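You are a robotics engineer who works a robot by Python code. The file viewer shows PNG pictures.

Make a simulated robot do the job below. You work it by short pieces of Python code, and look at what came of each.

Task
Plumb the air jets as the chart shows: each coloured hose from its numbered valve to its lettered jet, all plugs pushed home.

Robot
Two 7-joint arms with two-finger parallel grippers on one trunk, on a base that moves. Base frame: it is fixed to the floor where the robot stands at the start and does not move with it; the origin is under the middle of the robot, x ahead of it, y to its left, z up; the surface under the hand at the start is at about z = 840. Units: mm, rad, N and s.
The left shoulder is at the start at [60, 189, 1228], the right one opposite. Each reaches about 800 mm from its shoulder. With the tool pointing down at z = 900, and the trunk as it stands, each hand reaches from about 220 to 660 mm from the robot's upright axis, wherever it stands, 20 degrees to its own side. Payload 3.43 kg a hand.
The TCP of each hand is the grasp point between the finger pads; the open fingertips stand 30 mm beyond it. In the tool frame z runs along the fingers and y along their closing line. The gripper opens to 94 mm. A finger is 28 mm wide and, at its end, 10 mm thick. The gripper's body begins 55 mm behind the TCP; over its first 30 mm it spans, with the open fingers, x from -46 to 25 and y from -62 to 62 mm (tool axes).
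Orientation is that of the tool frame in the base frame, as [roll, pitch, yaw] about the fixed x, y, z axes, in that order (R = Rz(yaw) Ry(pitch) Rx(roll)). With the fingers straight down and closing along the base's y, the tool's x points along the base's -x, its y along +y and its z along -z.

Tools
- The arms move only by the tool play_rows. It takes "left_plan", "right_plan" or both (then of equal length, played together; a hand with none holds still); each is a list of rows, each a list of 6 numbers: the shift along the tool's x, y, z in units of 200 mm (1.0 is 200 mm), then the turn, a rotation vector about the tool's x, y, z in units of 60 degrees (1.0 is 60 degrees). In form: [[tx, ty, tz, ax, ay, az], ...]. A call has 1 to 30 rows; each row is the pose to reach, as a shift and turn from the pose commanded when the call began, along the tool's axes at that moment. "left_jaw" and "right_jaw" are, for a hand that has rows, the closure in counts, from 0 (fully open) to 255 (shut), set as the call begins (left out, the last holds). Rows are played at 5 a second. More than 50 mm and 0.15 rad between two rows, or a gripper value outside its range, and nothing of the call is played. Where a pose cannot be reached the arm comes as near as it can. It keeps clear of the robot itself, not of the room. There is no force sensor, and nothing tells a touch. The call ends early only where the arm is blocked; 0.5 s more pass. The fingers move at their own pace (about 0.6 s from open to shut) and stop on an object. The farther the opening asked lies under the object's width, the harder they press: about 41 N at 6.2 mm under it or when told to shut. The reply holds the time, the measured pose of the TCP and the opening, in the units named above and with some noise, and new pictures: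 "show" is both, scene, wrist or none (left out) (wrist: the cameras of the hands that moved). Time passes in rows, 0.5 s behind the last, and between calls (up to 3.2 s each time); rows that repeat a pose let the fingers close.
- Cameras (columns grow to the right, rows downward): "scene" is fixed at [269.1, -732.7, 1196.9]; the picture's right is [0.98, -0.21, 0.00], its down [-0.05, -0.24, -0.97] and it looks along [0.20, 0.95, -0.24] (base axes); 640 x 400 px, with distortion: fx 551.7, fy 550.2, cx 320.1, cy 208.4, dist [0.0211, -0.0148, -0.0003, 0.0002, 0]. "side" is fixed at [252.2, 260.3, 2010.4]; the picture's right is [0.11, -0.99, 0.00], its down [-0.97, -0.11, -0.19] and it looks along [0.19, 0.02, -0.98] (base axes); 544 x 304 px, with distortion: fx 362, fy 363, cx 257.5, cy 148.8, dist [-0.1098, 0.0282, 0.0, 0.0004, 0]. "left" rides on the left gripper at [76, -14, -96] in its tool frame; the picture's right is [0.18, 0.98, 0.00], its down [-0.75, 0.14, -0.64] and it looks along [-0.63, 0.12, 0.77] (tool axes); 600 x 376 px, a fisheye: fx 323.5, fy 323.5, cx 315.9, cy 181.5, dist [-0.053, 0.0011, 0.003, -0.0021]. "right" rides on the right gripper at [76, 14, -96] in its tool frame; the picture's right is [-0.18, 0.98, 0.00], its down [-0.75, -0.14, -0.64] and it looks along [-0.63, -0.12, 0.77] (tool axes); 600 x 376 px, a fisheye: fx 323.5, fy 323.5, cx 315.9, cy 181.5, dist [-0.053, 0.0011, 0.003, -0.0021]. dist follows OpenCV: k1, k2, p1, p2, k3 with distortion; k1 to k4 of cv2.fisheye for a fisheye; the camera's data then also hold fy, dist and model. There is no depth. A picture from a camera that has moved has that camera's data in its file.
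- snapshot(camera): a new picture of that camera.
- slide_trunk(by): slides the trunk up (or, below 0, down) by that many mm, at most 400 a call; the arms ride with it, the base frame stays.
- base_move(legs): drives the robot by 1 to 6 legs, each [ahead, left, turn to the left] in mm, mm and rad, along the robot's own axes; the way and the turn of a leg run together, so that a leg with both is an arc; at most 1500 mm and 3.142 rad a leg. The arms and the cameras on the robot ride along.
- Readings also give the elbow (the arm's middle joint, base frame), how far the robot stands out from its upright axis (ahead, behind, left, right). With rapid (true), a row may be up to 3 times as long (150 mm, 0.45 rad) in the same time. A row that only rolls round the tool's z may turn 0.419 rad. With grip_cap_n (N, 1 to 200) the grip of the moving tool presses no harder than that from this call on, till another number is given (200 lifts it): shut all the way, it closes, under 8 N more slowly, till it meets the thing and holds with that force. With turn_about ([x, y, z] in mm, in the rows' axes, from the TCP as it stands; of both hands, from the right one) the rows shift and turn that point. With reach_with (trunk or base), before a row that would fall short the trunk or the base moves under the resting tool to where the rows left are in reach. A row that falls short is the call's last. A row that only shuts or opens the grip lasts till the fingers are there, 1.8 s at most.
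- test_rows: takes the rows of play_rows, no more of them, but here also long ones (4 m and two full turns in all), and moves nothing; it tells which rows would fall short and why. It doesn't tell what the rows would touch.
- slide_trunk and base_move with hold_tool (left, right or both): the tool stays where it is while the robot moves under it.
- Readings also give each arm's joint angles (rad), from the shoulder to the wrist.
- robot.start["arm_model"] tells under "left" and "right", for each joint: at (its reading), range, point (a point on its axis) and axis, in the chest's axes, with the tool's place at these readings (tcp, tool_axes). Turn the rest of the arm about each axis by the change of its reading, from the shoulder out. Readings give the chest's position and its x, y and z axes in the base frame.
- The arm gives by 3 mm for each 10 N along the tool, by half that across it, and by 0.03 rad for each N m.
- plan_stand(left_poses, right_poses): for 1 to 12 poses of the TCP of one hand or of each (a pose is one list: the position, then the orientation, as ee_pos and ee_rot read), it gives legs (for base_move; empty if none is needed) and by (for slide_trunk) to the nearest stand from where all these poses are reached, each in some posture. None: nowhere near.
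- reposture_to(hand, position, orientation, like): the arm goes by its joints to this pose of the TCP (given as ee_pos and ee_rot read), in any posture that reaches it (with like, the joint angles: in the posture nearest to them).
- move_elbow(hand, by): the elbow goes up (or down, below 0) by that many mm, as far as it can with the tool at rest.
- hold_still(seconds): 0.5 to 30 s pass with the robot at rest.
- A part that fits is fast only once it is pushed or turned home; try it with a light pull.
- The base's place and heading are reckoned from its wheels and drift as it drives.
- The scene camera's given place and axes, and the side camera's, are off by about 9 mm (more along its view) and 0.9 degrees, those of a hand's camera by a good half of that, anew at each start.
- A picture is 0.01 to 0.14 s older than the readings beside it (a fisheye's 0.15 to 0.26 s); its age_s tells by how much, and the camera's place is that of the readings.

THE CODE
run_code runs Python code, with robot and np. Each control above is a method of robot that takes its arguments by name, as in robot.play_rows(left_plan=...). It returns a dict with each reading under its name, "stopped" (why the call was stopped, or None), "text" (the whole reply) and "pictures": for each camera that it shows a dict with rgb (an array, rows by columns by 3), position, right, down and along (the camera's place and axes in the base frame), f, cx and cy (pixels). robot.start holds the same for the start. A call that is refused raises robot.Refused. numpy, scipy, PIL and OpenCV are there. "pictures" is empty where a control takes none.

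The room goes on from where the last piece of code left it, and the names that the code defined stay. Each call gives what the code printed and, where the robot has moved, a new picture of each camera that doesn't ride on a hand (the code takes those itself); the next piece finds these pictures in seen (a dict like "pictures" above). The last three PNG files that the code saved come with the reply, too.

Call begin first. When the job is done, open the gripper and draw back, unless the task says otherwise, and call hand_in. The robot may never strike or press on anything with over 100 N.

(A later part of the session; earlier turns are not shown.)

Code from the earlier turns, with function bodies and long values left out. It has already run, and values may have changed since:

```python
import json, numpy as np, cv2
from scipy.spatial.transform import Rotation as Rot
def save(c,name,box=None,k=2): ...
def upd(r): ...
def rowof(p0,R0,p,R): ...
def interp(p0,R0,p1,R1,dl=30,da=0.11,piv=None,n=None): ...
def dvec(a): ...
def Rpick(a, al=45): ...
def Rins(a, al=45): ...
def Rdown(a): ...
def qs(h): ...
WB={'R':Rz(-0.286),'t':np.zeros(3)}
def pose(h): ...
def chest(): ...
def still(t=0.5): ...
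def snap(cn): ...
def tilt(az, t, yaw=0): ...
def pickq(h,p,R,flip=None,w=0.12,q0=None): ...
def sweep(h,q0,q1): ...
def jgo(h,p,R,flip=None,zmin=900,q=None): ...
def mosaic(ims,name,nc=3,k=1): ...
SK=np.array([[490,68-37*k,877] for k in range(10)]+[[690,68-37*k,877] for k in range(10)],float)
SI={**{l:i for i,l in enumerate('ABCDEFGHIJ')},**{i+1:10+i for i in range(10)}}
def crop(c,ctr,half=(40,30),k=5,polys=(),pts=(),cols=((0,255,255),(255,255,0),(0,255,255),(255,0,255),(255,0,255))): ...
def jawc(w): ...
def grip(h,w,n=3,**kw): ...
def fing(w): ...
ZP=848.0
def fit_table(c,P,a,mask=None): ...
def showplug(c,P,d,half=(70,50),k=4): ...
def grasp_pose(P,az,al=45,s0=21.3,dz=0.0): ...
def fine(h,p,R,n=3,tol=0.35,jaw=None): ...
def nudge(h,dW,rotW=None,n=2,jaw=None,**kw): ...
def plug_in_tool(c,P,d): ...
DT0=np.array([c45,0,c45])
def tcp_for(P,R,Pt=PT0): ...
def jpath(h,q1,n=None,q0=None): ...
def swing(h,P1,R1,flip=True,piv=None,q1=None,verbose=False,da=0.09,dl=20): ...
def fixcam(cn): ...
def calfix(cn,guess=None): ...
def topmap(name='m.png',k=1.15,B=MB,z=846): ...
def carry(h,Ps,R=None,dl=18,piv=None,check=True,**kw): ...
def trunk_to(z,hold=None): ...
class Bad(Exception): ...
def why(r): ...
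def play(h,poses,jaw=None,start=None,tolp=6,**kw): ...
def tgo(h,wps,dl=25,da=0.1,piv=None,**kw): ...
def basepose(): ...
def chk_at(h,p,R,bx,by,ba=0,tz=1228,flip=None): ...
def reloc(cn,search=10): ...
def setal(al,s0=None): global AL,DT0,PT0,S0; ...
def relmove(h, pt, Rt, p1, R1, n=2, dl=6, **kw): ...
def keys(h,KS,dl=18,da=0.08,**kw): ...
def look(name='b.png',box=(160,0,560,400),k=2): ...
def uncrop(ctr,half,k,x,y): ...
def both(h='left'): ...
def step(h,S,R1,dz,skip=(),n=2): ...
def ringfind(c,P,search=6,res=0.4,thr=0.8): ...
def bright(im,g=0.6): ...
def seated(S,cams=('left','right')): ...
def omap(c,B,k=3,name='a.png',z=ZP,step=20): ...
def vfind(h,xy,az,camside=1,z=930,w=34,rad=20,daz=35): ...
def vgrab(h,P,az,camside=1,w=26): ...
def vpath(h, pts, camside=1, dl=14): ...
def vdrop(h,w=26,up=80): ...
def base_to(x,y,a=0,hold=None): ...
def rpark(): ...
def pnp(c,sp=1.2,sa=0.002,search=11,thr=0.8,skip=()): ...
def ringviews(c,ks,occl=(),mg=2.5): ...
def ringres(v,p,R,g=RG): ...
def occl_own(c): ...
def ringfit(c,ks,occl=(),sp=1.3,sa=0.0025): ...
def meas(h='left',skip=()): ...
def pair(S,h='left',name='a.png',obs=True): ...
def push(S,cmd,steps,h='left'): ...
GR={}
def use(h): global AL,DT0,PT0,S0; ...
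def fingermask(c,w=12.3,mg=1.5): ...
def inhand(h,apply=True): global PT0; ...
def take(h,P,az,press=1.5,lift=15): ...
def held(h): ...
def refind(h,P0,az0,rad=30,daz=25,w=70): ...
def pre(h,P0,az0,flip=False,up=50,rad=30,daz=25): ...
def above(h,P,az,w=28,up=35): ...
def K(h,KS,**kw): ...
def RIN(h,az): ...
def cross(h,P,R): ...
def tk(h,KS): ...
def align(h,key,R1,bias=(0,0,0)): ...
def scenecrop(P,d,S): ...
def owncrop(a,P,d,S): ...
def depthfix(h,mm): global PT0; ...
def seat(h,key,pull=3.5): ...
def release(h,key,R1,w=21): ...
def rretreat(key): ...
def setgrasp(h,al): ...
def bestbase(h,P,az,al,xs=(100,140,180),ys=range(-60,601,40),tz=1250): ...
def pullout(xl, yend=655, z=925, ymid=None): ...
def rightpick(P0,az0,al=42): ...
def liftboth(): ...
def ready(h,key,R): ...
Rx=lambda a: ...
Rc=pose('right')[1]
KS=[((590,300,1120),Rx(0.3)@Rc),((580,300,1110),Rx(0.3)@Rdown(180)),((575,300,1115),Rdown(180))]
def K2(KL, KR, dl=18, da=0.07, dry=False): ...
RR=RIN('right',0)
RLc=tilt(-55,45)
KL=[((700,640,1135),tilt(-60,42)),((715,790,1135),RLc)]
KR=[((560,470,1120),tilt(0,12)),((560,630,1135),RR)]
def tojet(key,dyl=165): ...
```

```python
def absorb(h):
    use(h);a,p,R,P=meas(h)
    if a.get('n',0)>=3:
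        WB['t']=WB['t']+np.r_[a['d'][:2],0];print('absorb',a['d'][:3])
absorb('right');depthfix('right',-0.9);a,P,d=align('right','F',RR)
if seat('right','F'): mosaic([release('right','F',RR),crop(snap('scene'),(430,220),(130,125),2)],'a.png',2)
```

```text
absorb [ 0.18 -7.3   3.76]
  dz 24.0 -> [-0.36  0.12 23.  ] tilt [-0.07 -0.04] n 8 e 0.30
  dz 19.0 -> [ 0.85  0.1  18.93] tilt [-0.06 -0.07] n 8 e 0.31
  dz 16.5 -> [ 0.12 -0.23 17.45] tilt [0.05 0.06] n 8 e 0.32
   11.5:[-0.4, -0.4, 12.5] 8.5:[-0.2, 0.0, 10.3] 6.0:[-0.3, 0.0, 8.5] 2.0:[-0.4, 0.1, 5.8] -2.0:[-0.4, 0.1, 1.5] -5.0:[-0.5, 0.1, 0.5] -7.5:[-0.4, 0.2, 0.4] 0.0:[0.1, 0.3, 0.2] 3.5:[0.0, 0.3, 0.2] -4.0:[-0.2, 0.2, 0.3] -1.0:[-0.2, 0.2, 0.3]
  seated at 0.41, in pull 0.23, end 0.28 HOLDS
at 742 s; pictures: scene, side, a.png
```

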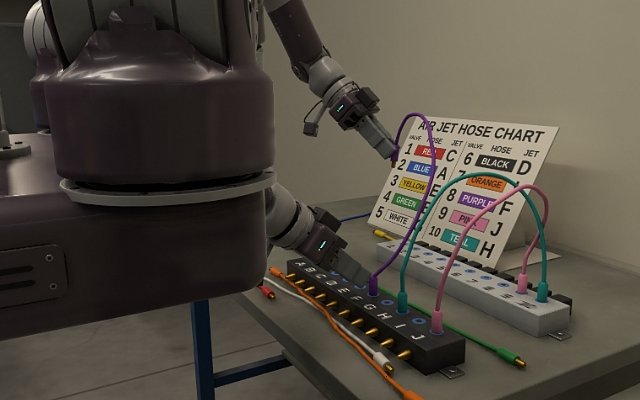

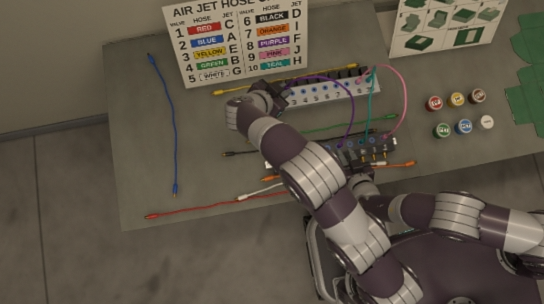

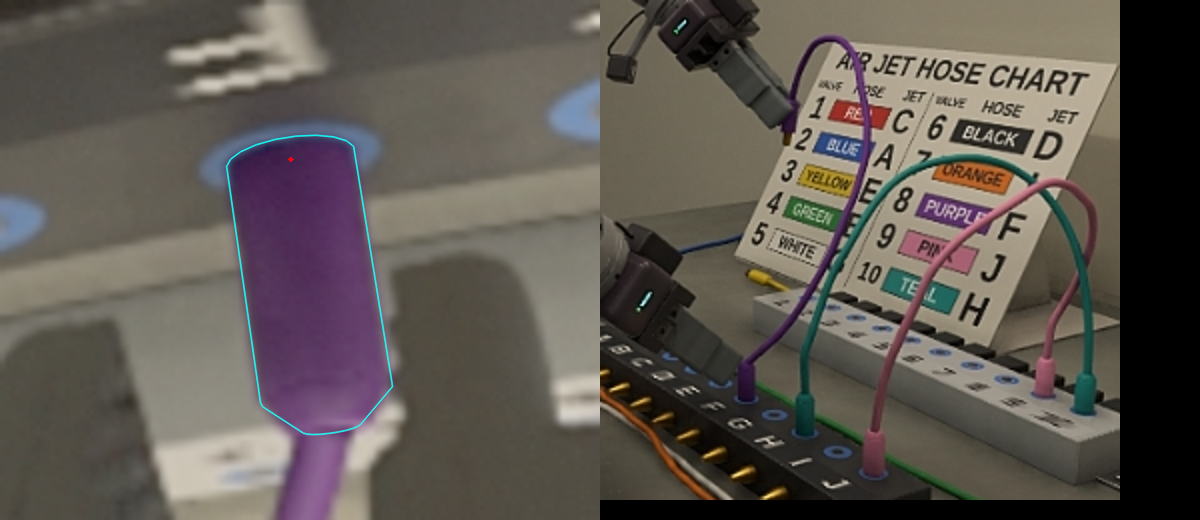

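```python
def rretreat(key):
    S=SK[SI[key]];K('right',[(S+[-45,0,55],Rins(0,55)),(S+[-85,0,130],Rins(0,80)),(S+[-95,-20,250],Rdown(180))])
    x,y,a=basepose();tgo('right',[((x+290,y-420,chest()[0][2]-105),Rdown(180))],dl=35)
def tovalve(k,az=-58,by=None):
    S=SK[SI[k]];RV=RIN('left',az)
    base_to(150,max(-58,S[1]+60) if by is None else by,0,'left')
    K('left',[(S+[-25,55,130],RV),(S+[0,8,70],RV),(S+[0,0,40],RV)],dl=14);still(.5)
    use('left');a,p,R,P=meas('left');print('above',k,P-S,a['n'],a.get('e'))
    if np.hypot(*(P-S)[:2])>9: save(a,'a.png');raise Bad('far off')
    return RV
rretreat('F');RV=tovalve(8);ready('left',8,RV)
```

```text
right [ 394. -135. 1126.] [-0.83  0.5  -0.06  1.82 -0.    0.87  0.82] span 312
base [147.54 -58.25  -0.  ] 
left [ 690. -192.  918.] [-0.42  1.08  0.24  1.48  2.3   0.58 -2.81] span 429
above 8 [-2.65 -0.61 41.41] 3 0.20920328068220878
  in hand: axial -0.27 lateral 0.21 e 0.78
  dz 24.0 -> [ 0.55 -0.35 23.96] tilt [-0.06 -0.13] n 4 e 0.23
  dz 19.0 -> [-0.24  0.19 19.85] tilt [-0.15 -0.03] n 4 e 0.24
  dz 16.5 -> [-0.08  0.85 18.06] tilt [-0.17 -0.01] n 4 e 0.25
  dz 16.5 -> [ 0.51  0.14 15.36] tilt [ 0.07 -0.1 ] n 4 e 0.24
at 770 s; pictures: scene, side, a.png
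```

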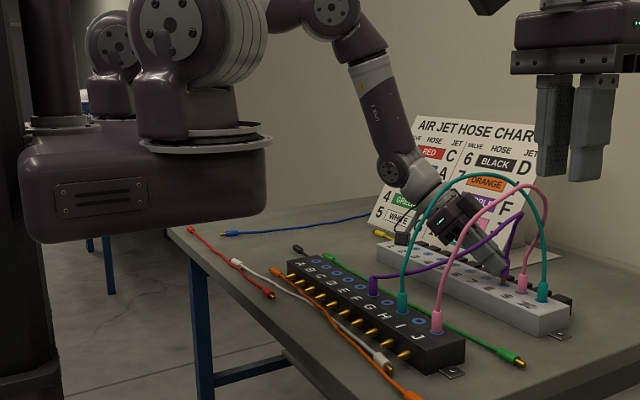

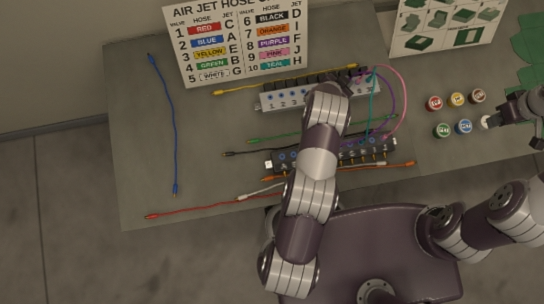

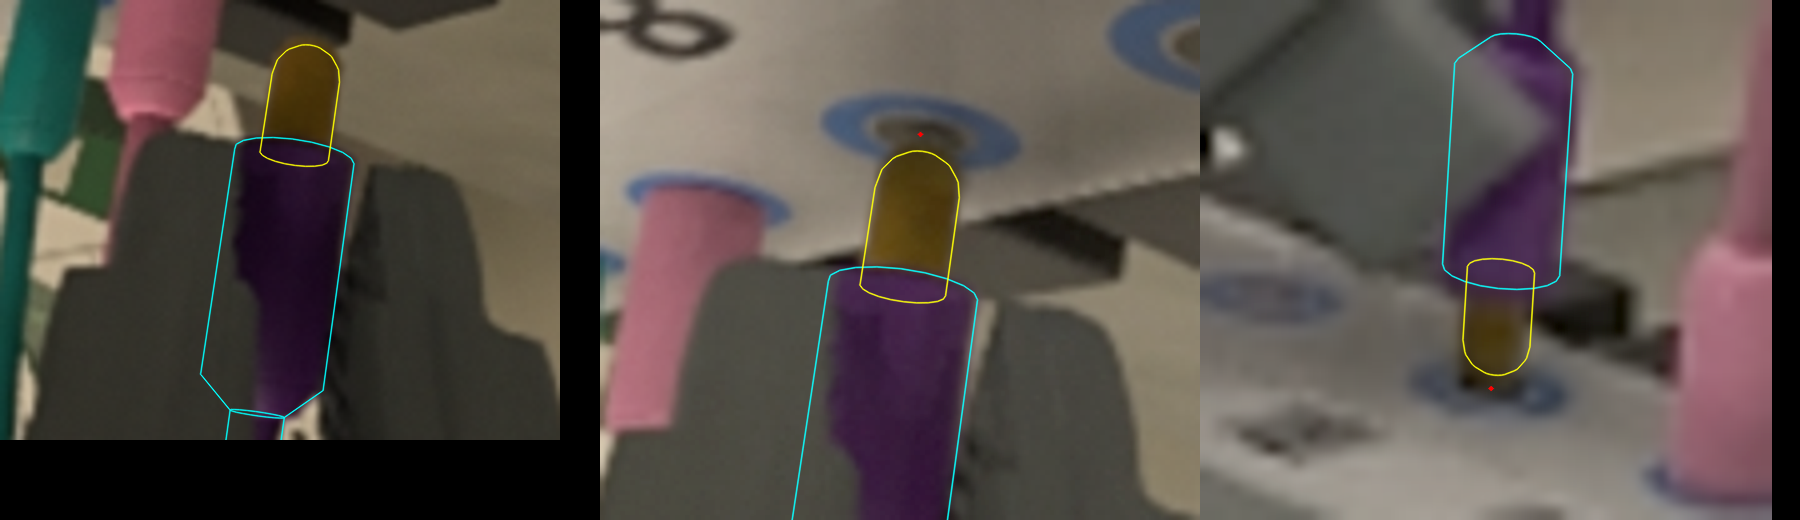

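```python
def finishvalve(k,RV):
    if seat('left',k):
        im=release('left',k,RV);p,R=pose('left');tgo('left',[(p-R[:,2]*70+[0,60,40],R)])
        jgo('left',(560,max(p[1]+250,100),1080),Rdown(100),flip=False,zmin=930);still(.5)
        mosaic([im,crop(snap('scene'),(440,260),(150,110),3)],'a.png',2)
finishvalve(8,RV);absorb_=reloc('left');topmap()
```

```text
11.5:[0.9, -0.7, 11.6] 8.5:[0.7, -0.8, 9.5] 6.0:[0.7, -0.7, 8.6] 2.0:[0.6, -0.8, 5.8] -2.0:[0.7, -0.7, 2.0] -5.0:[0.7, -0.6, 0.3] -7.5:[0.7, -0.6, 0.2] 0.0:[0.7, -0.6, 0.2] 3.5:[0.7, -0.6, 0.3] -4.0:[0.6, -0.5, 0.4] -1.0:[0.6, -0.6, 0.3]
  seated at 0.17, in pull 0.26, end 0.33 HOLDS
reloc n 7 rms 0.04 shift [-1.14 -0.04  1.51] yaw 0.0007
at 785 s; pictures: scene, side, a.png, m.png
```

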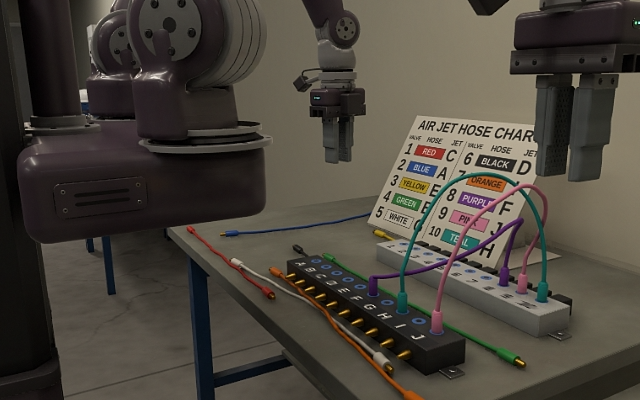

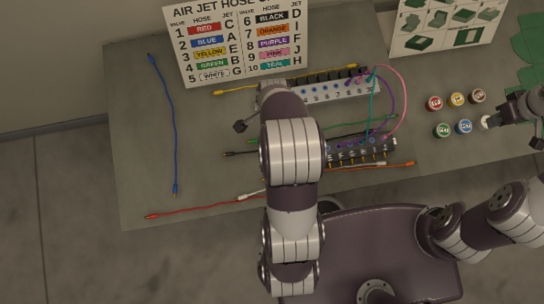

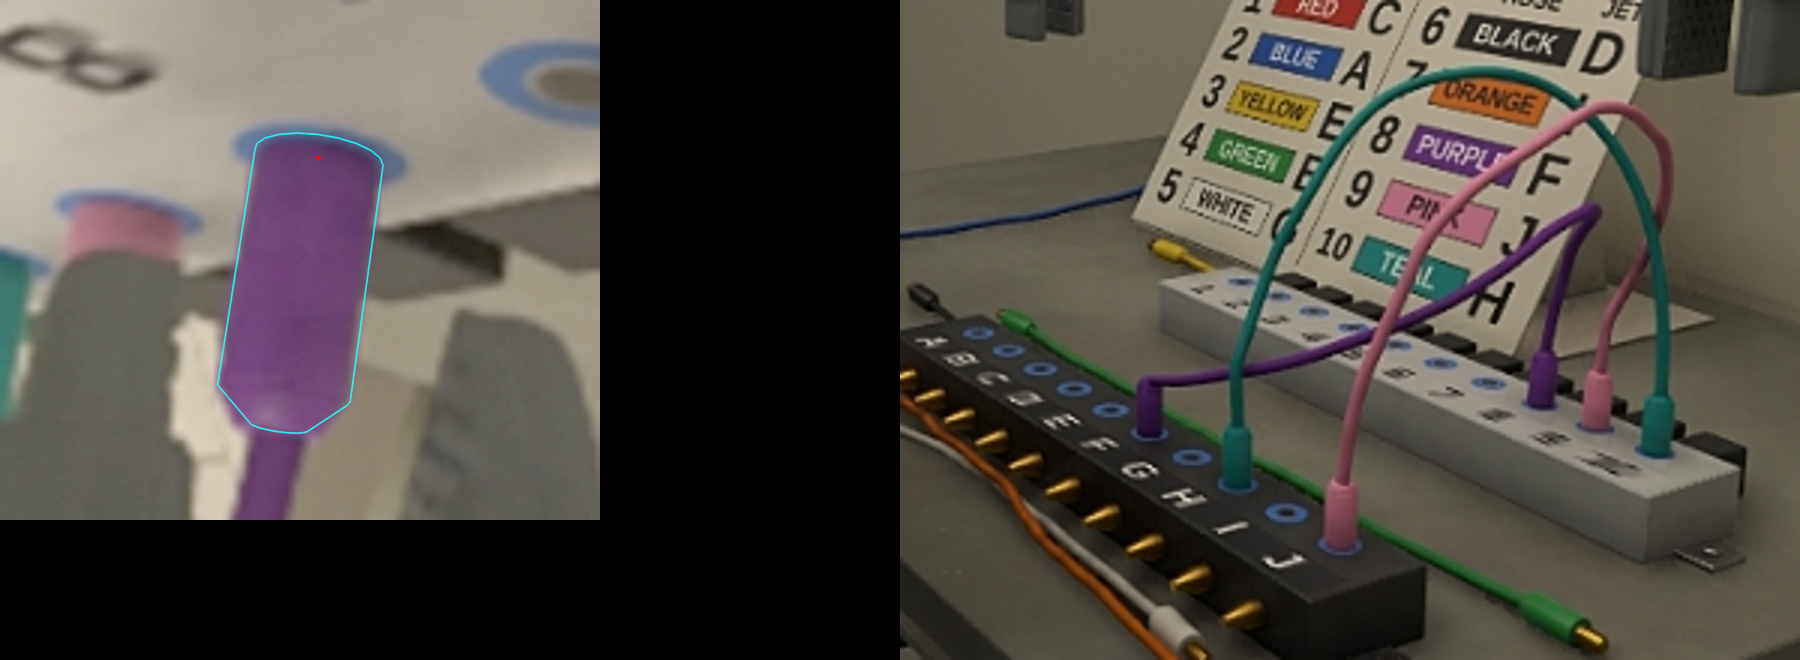

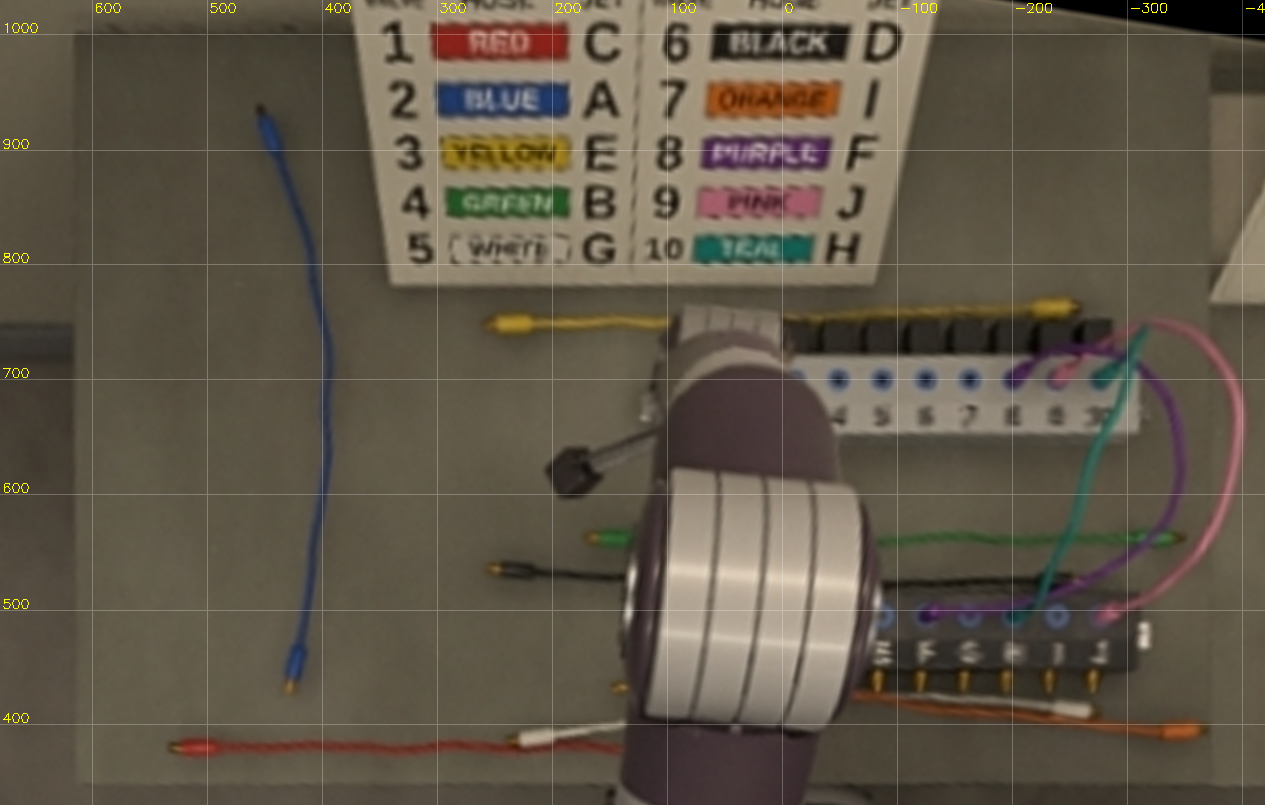

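```python
jgo('left',(520,260,1120),Rdown(100),flip=False)
base_to(80,-50)
setgrasp('right',42);P0=np.array([395,-360.])
jgo('right',(385,-400,1050),Rdown(-100),flip=False,zmin=930)
pg,Rg=grasp_pose(np.r_[P0,ZP],-90,AL,S0);q,m=pickq('right',pg+[0,0,50],Rg,False);print(q,m,sweep('right',qs('right'),q))
P,az=pre('right',P0,-90)
```

```text
base [ 78.26 -46.27  -0.  ] 
[-0.19  0.7   0.79  1.77 -1.53  0.72  0.19] 0.2401816934799138 (array([ 291.98, -523.04,  890.72]), array([ 456.77, -256.4 , 1185.35]))
found 5.5 [ 397.66 -356.27  848.  ] -85.94305145288189 1.081068348876633 [-0.18  0.65  0.87  1.74 -1.54  0.72  0.18]
at 796 s; pictures: scene, side, a.png
```

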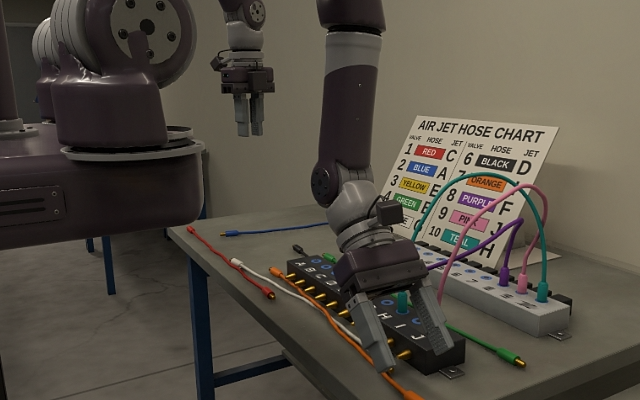

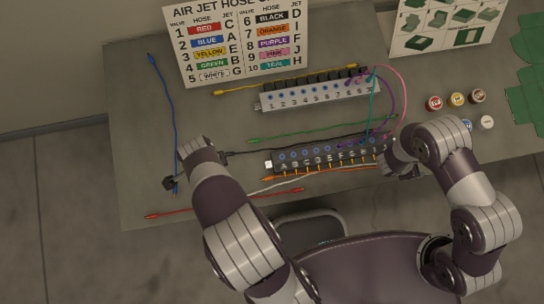

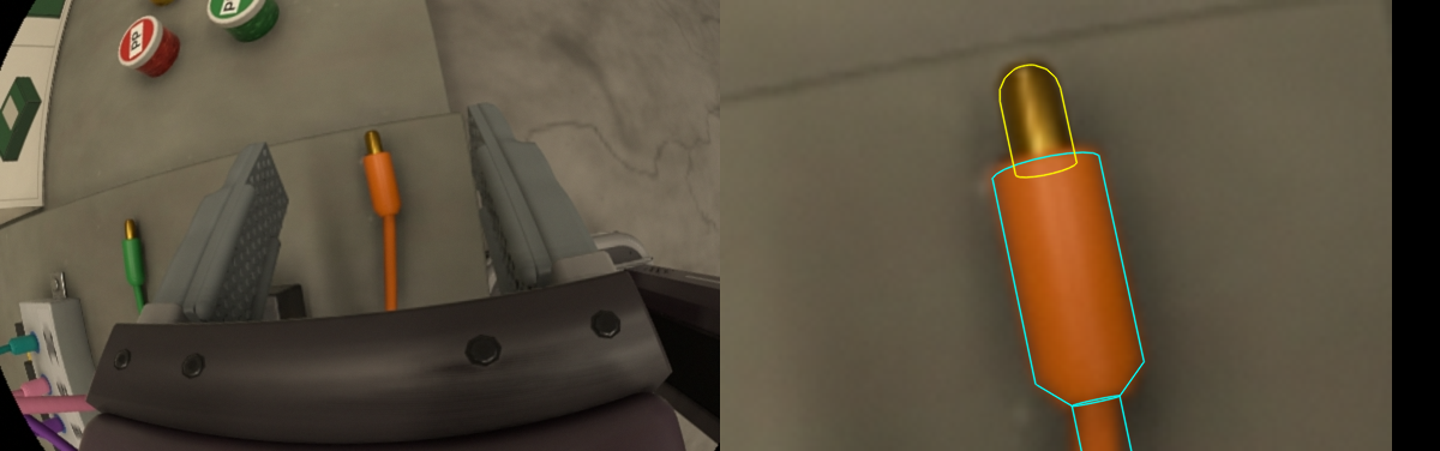

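```python
above('right',P,az);take('right',P,az)
K('right',[((400,-335,900),Rpick(-88,20)),((405,-285,950),Rdown(-90))],dl=10);still(.5)
look('b.png',(200,180,520,400),3)
grip('left',40,1);jgo('left',(450,170,960),Rdown(90),flip=False);still(.5)
c=snap('left');pnp(c);omap(c,(340,560,20,290),name='m.png')
```

```text
at [ 398.72 -356.45  848.  ] -85.9 1.19 tool err [-0.47 -0.93 14.88]
  at [ 398.08 -356.59  848.  ] -85.9 1.21 tool err [0.79 0.18 4.72]
  before closing: err [ 0.25  0.73 -0.68] [-0.19  0.81  0.94  1.57 -1.66  0.73  0.27]
  opening 12.2
  in hand: axial 1.58 lateral 0.63 e 1.16
right [ 403. -284.  950.] [ 0.14  0.75 -0.08  2.46 -1.42  0.   -0.31] span 579
at 809 s; pictures: scene, side, a.png, b.png, m.png
```

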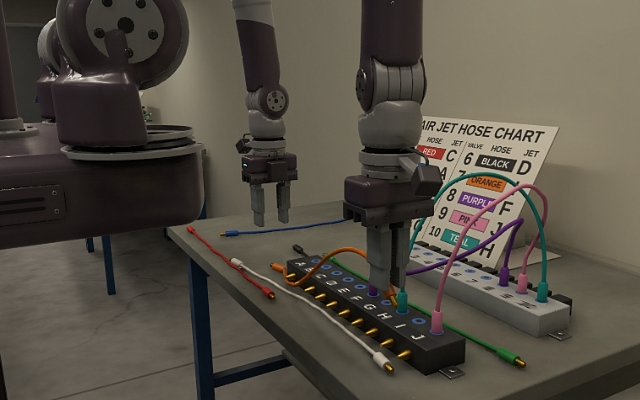

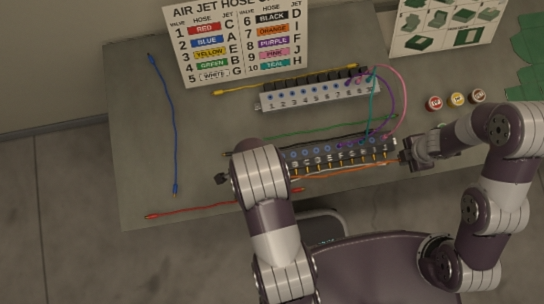

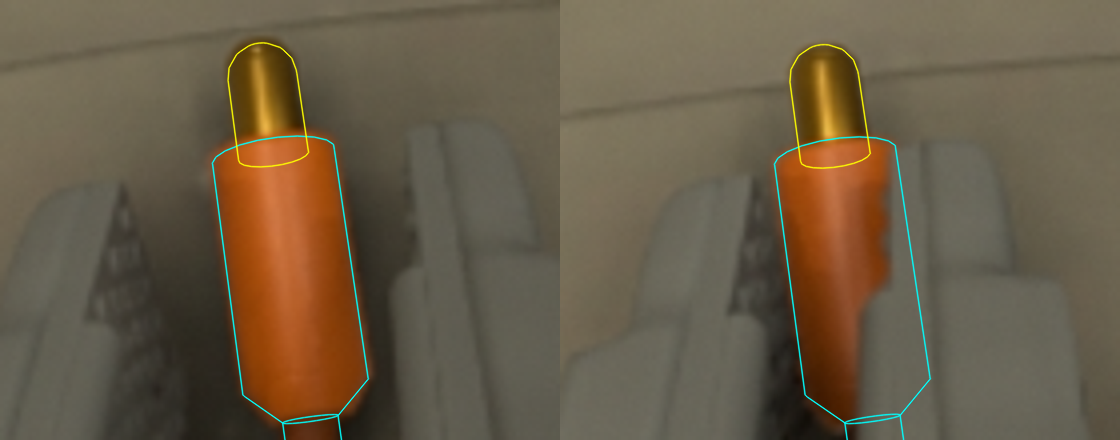

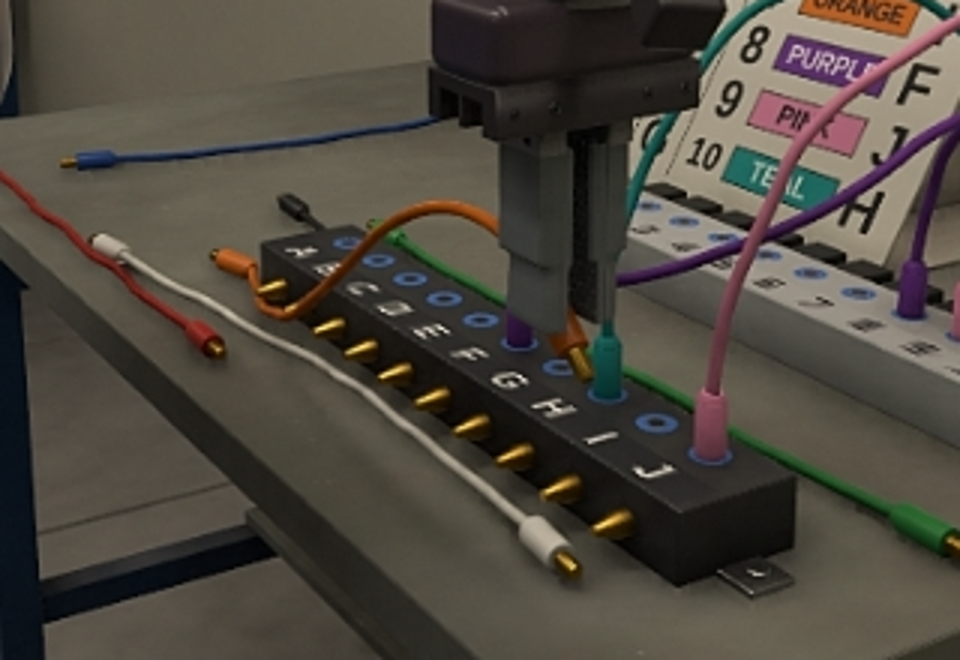

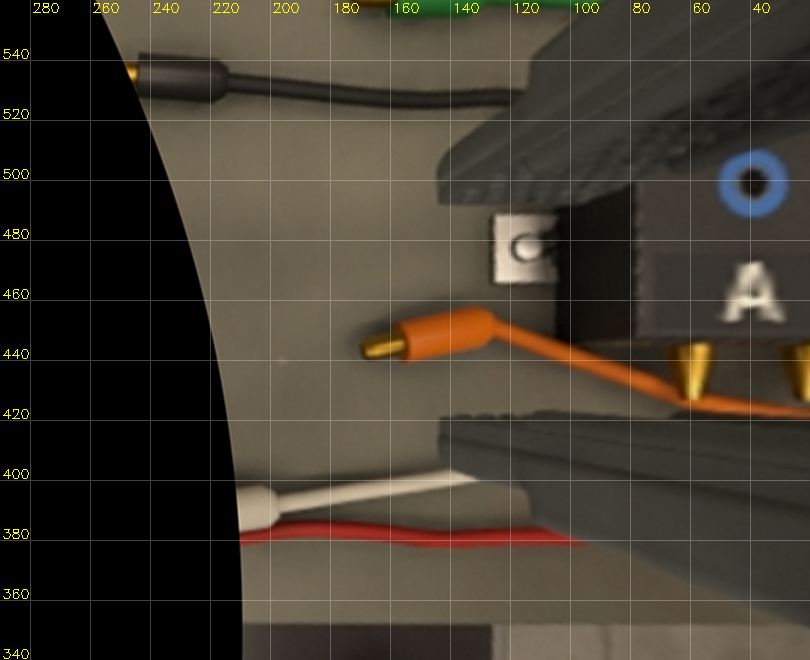

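```python
RH=Rpick(-100,20);K('right',[((405,-275,945),RH)],da=0.05)
P,az=vfind('left',(446,160),101,z=925,w=40)
vgrab('left',P+4*dvec(az),az,w=24)
vpath('left',[(P[0]+2,P[1]-5,4,95)])
K('right',[((405,-245,945),RH)],dl=10);vpath('left',[(452,185,4,85)])
K('right',[((405,-205,945),RH)],dl=10);vpath('left',[(458,222,4,82),(458,222,0.5,82)]);vdrop('left',26,90)
look('b.png',(200,180,520,400),3)
setgrasp('left',42);P,az=pre('left',np.array([459,233.]),82)
```

```text
right [ 406. -275.  944.] [-0.18  0.83 -0.09  2.39 -1.21  0.35 -0.02] span 456
found 3.0 [449.86 181.65 848.  ] 112.02100299541623 1.2415736507696375
opening 12.2
right [ 406. -246.  946.] [-0.29  0.82 -0.12  2.38 -1.    0.38 -0.13] span 449
right [ 403. -204.  945.] [-0.41  0.84 -0.13  2.34 -0.82  0.4  -0.18] span 413
found 4.5 [455.24 242.65 848.  ] 79.9408872088756 1.0533431099638013 [-0.25  0.76  0.65  1.73 -1.46  0.73  0.01]
at 829 s; pictures: scene, side, b.png, a.png
```

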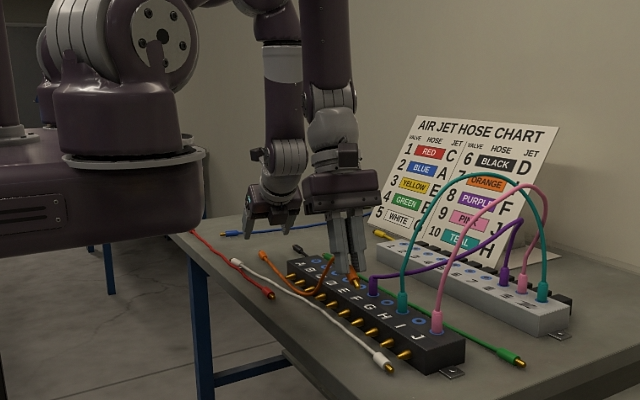

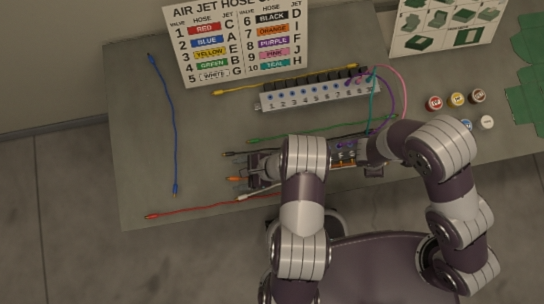

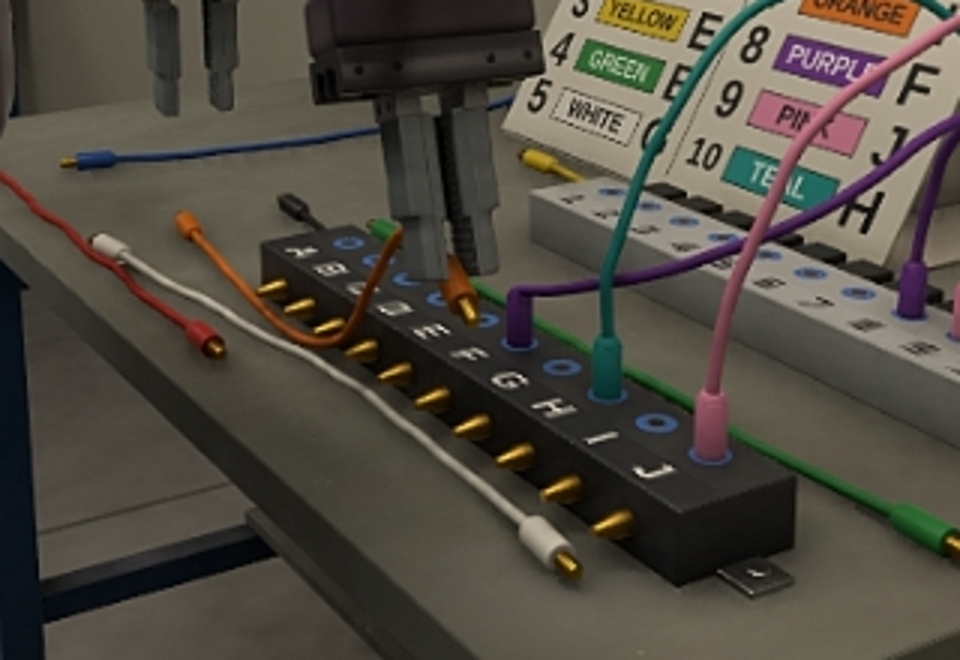

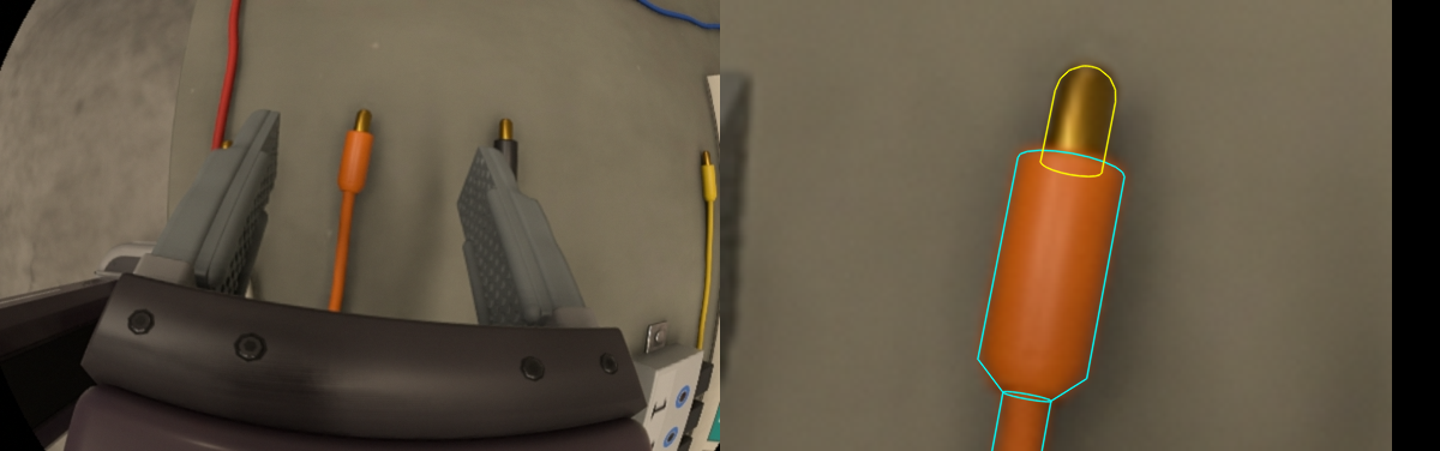

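```python
above('left',P,az);take('left',P,az)
K2([((435,215,915),Rpick(85,20)),((450,170,1000),Rdown(90))],[((402,-190,970),RH),((405,-150,1040),RH)],dl=12)
trunk_to(1330)
look('b.png',(160,60,520,400),2.5)
RR=RIN('right',0)
KL=[((560,190,1135),tilt(-75,30)),((650,250,1135),tilt(-60,45))];KR=[((450,-50,1135),Rdown(-150)),((495,90,1135),RR)]
print(K2(KL,KR,dry=True))
```

```text
at [455.8  242.82 848.  ] 80.0 1.18 tool err [-1.78 -1.6  15.73]
  at [455.03 242.37 848.  ] 80.0 1.16 tool err [0.35 0.75 1.79]
  before closing: err [ 0.59  0.51 -1.7 ] [-0.23  0.89  0.74  1.59 -1.62  0.73  0.14]
  opening 12.2
  in hand: axial 1.04 lateral 0.12 e 1.11
left [452. 172. 999.] [ 0.07  0.62 -0.13  2.35 -0.03  0.29 -1.61]
right [ 406. -149. 1039.] [-0.56  0.64 -0.22  2.3  -0.41  0.7  -0.5 ]
left hand would fall short: row 24, 25, 26, 27, 28 (row 24: joint 3, 6 at its end (1 is at the shoulder); short by 10.0 mm and 0.035 rad; another posture of the arm reaches the last pose; with reach_with the robot looks for a place from which the rows are in reach)
at 842 s; pictures: scene, side, a.png, b.png
```

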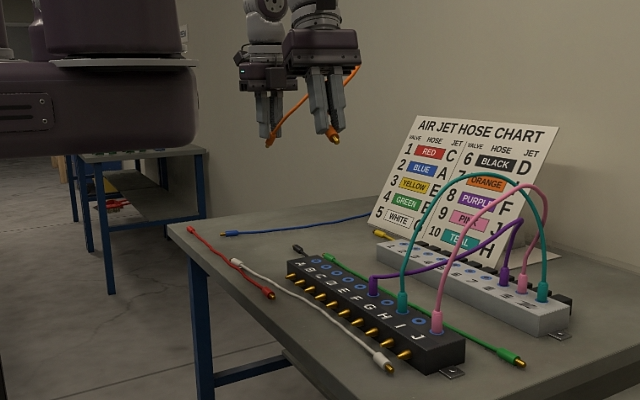

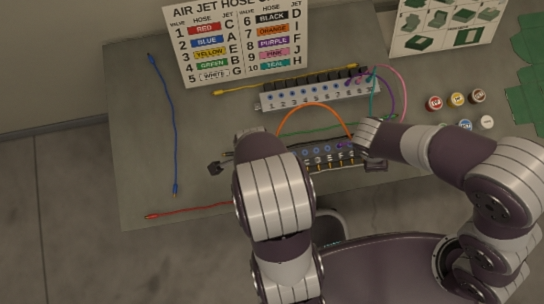

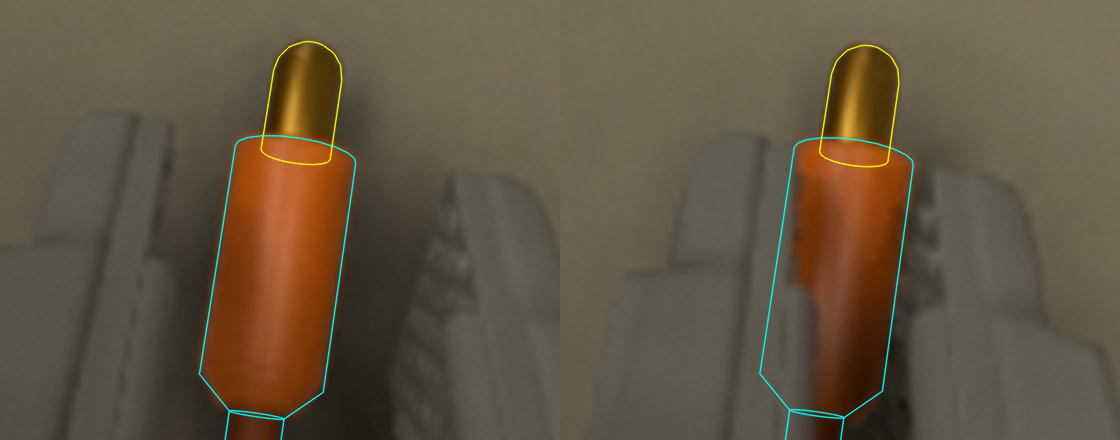

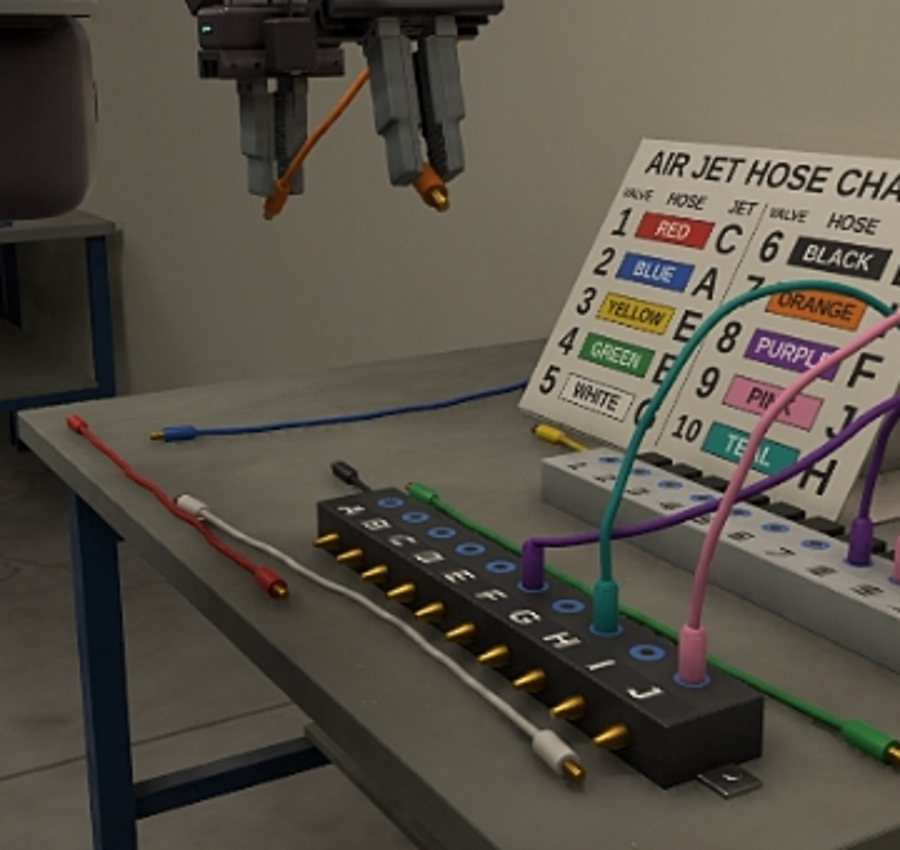

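```python
KL=[((550,190,1135),tilt(-70,28)),((640,235,1135),tilt(-48,42))]
K2(KL,KR)
S=SK[SI['I']];bx,by,_=basepose();base_to(62,by+S[1]-held('right')[1])
K('right',[((470,S[1],1130),RR)]);trunk_to(1270)
K('right',[((470,S[1],975),RR)],dl=14);still(.5)
use('right');a,p,R,P=meas('right');print(P,a['n'],a['d'])
mosaic([a,crop(snap('side'),(360,120),(75,47),4)],'a.png',2,1.3)
```

```text
left [ 638.  235. 1136.] [ 0.5   0.92 -0.23  1.82  1.14  0.8  -2.23]
right [ 495.   91. 1135.] [-1.07  0.75 -0.07  2.08 -1.71  0.71  2.63]
base [  58.1  -362.79    0.01] 
right [ 472. -228. 1130.] [-1.09  0.75 -0.06  2.09 -1.71  0.73  2.66] span 211
right [ 469. -228.  974.] [-1.09  0.97  0.08  1.93 -1.91  0.77  2.94] span 237
[ 469.17 -228.32  974.  ] 2 [-0.55 -1.28  0.05 -0.    0.   -0.  ]
at 858 s; pictures: scene, side, a.png
```

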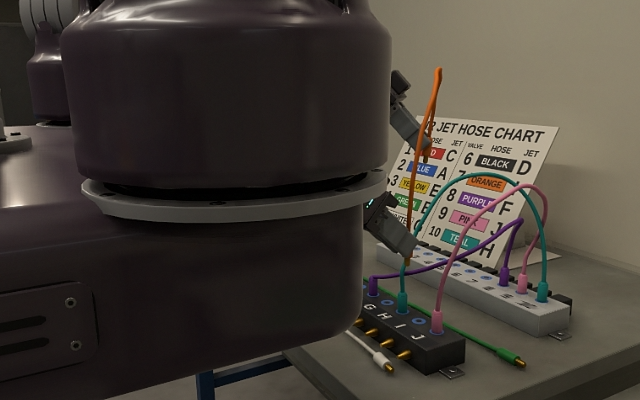

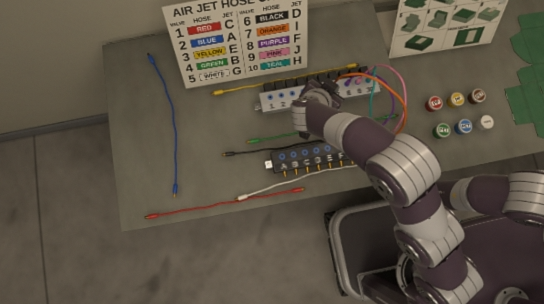

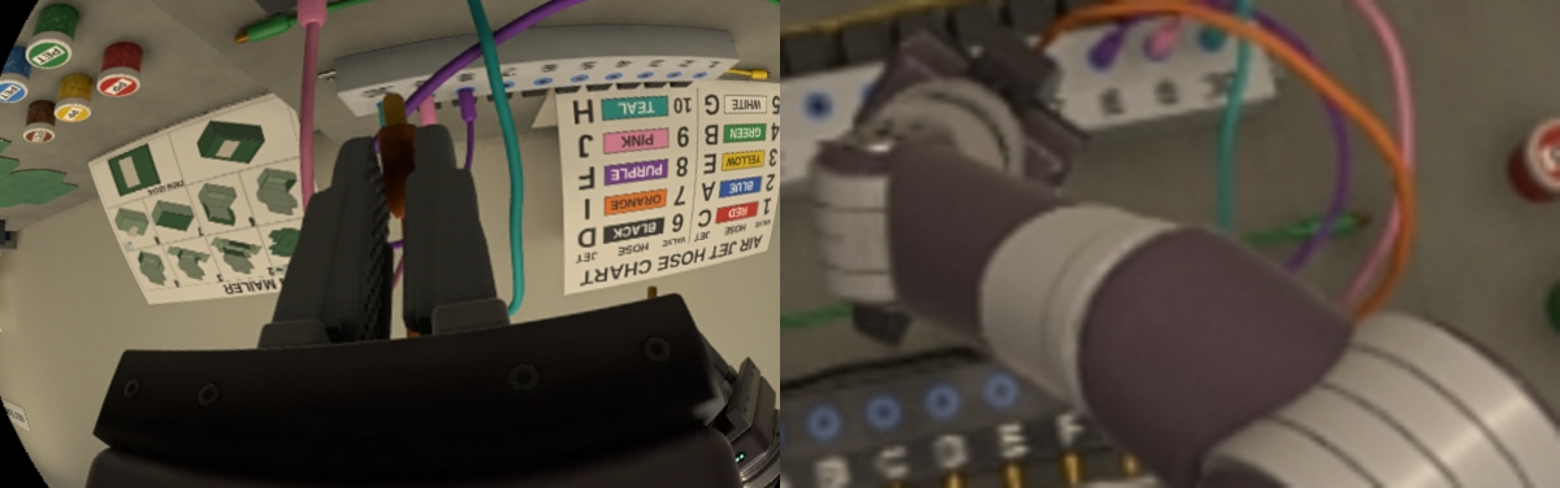

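```python
trunk_to(1215,'both');print(qs('right'))
def elbow(h,by):
    r=upd(robot.move_elbow(hand=h,by=by));print(h,'elbow',qs(h),why(r))
if qs('right')[6]>2.6: elbow('right',-50)
K('right',[((474,S[1],925),RR)],dl=12);still(.5);absorb('right')
K('right',[((488,S[1],917),RR)],dl=8);still(.5)
ready('right','I',RR);print(qs('right'))
```

```text
[-1.09  0.86 -0.01  2.04 -1.81  0.74  2.81]
right elbow [-1.09  0.17  1.28  1.12 -1.45  0.72  2.33] 
right [ 473. -230.  924.] [-1.08  0.32  1.34  0.98 -1.55  0.72  2.44] span 262
absorb [-0.73 -2.78  3.98]
right [ 486. -229.  919.] [-1.04  0.37  1.33  0.94 -1.57  0.69  2.43] span 255
  in hand: axial -0.14 lateral -0.11 e 0.84
  dz 24.0 -> [ 1.17  0.22 23.21] tilt [ 0.13 -0.09] n 4 e 0.35
  dz 19.0 -> [ 0.05 -0.15 19.42] tilt [ 0.16 -0.06] n 4 e 0.34
  dz 16.5 -> [-0.4  -0.37 16.38] tilt [-0.27  0.12] n 4 e 0.34
[-1.04  0.47  1.34  0.84 -1.63  0.71  2.49]
at 868 s; pictures: scene, side, a.png
```

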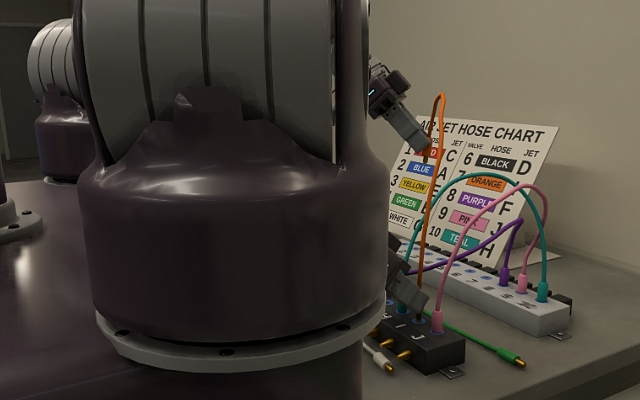

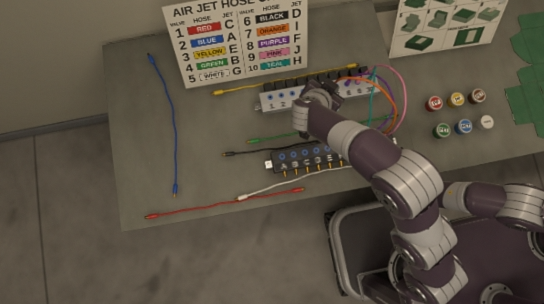

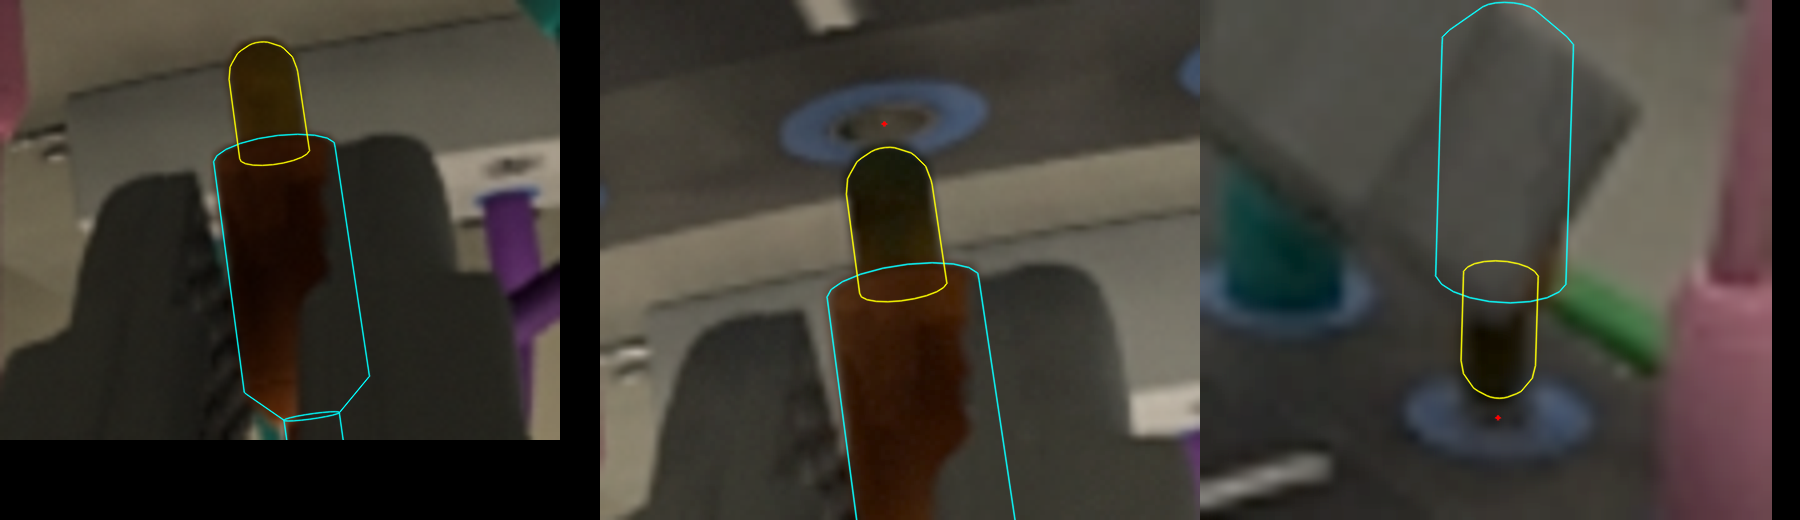

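```python
if seat('right','I'):
    mosaic([release('right','I',RR,19),crop(snap('scene'),(450,220),(130,125),2)],'a.png',2)
```

```text
11.5:[0.4, 0.5, 11.4] 8.5:[0.3, 0.1, 9.9] 6.0:[0.1, 0.1, 8.1] 2.0:[-0.1, 0.1, 5.9] -2.0:[-0.4, -0.1, 2.9] -5.0:[-0.5, -0.1, 0.2] -7.5:[-0.9, -0.2, 0.3] 0.0:[-0.7, -0.2, 0.3] 3.5:[-0.1, 0.1, 1.2] -6.5:[-1.4, -0.3, 0.9] -9.5:[-0.1, 0.1, 0.1] -4.0:[-0.2, -0.0, 0.2] -1.0:[-0.1, -0.0, 0.2]
  seated at 0.32, in pull 1.25, end 0.18 MOVED IN PULL
at 882 s; pictures: scene, side
```

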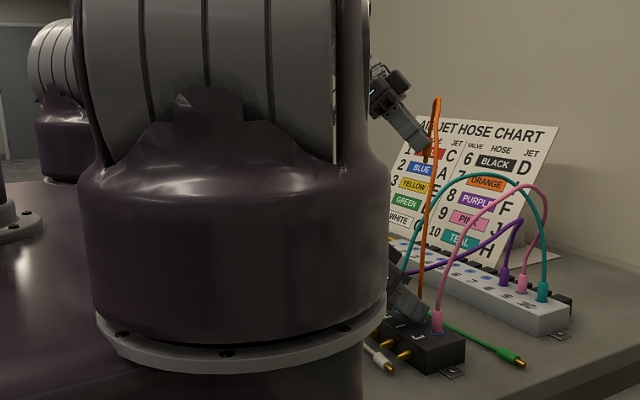

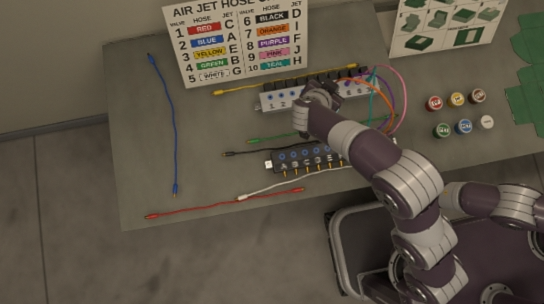

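```python
def probe(h,key,cmd,steps):
    use(h);S=SK[SI[key]]
    for dz in steps:
        nudge(h,[0,0,dz],tolp=25);cmd+=dz;still(.5);a,p,R,P=meas(h)
        print('cmd %.1f'%cmd,P-S,'tilt',(R@DT0)[:2]*57.3,a.get('n'),'e %.2f'%a['e'])
    return cmd
cmd=probe('right','I',-1.0,[-7,8,1.5,1,1])
a,p,R,P=meas('right');mosaic([owncrop(a,P,R@DT0,S),bright(a['rgb'],.7)],'a.png',2)
```

```text
cmd -8.0 [0.06 0.14 0.07] tilt [1.09 0.03] 2 e 0.43
cmd 0.0 [-0.22 -0.1   0.19] tilt [0.25 0.08] 2 e 0.42
cmd 1.5 [-0.17 -0.1   0.19] tilt [-0.07  0.14] 2 e 0.43
cmd 2.5 [-0.24 -0.16  0.21] tilt [-0.31  0.17] 2 e 0.44
cmd 3.5 [-0.75 -0.36  0.99] tilt [-0.37  0.12] 3 e 0.50
at 894 s; pictures: scene, side, a.png
```

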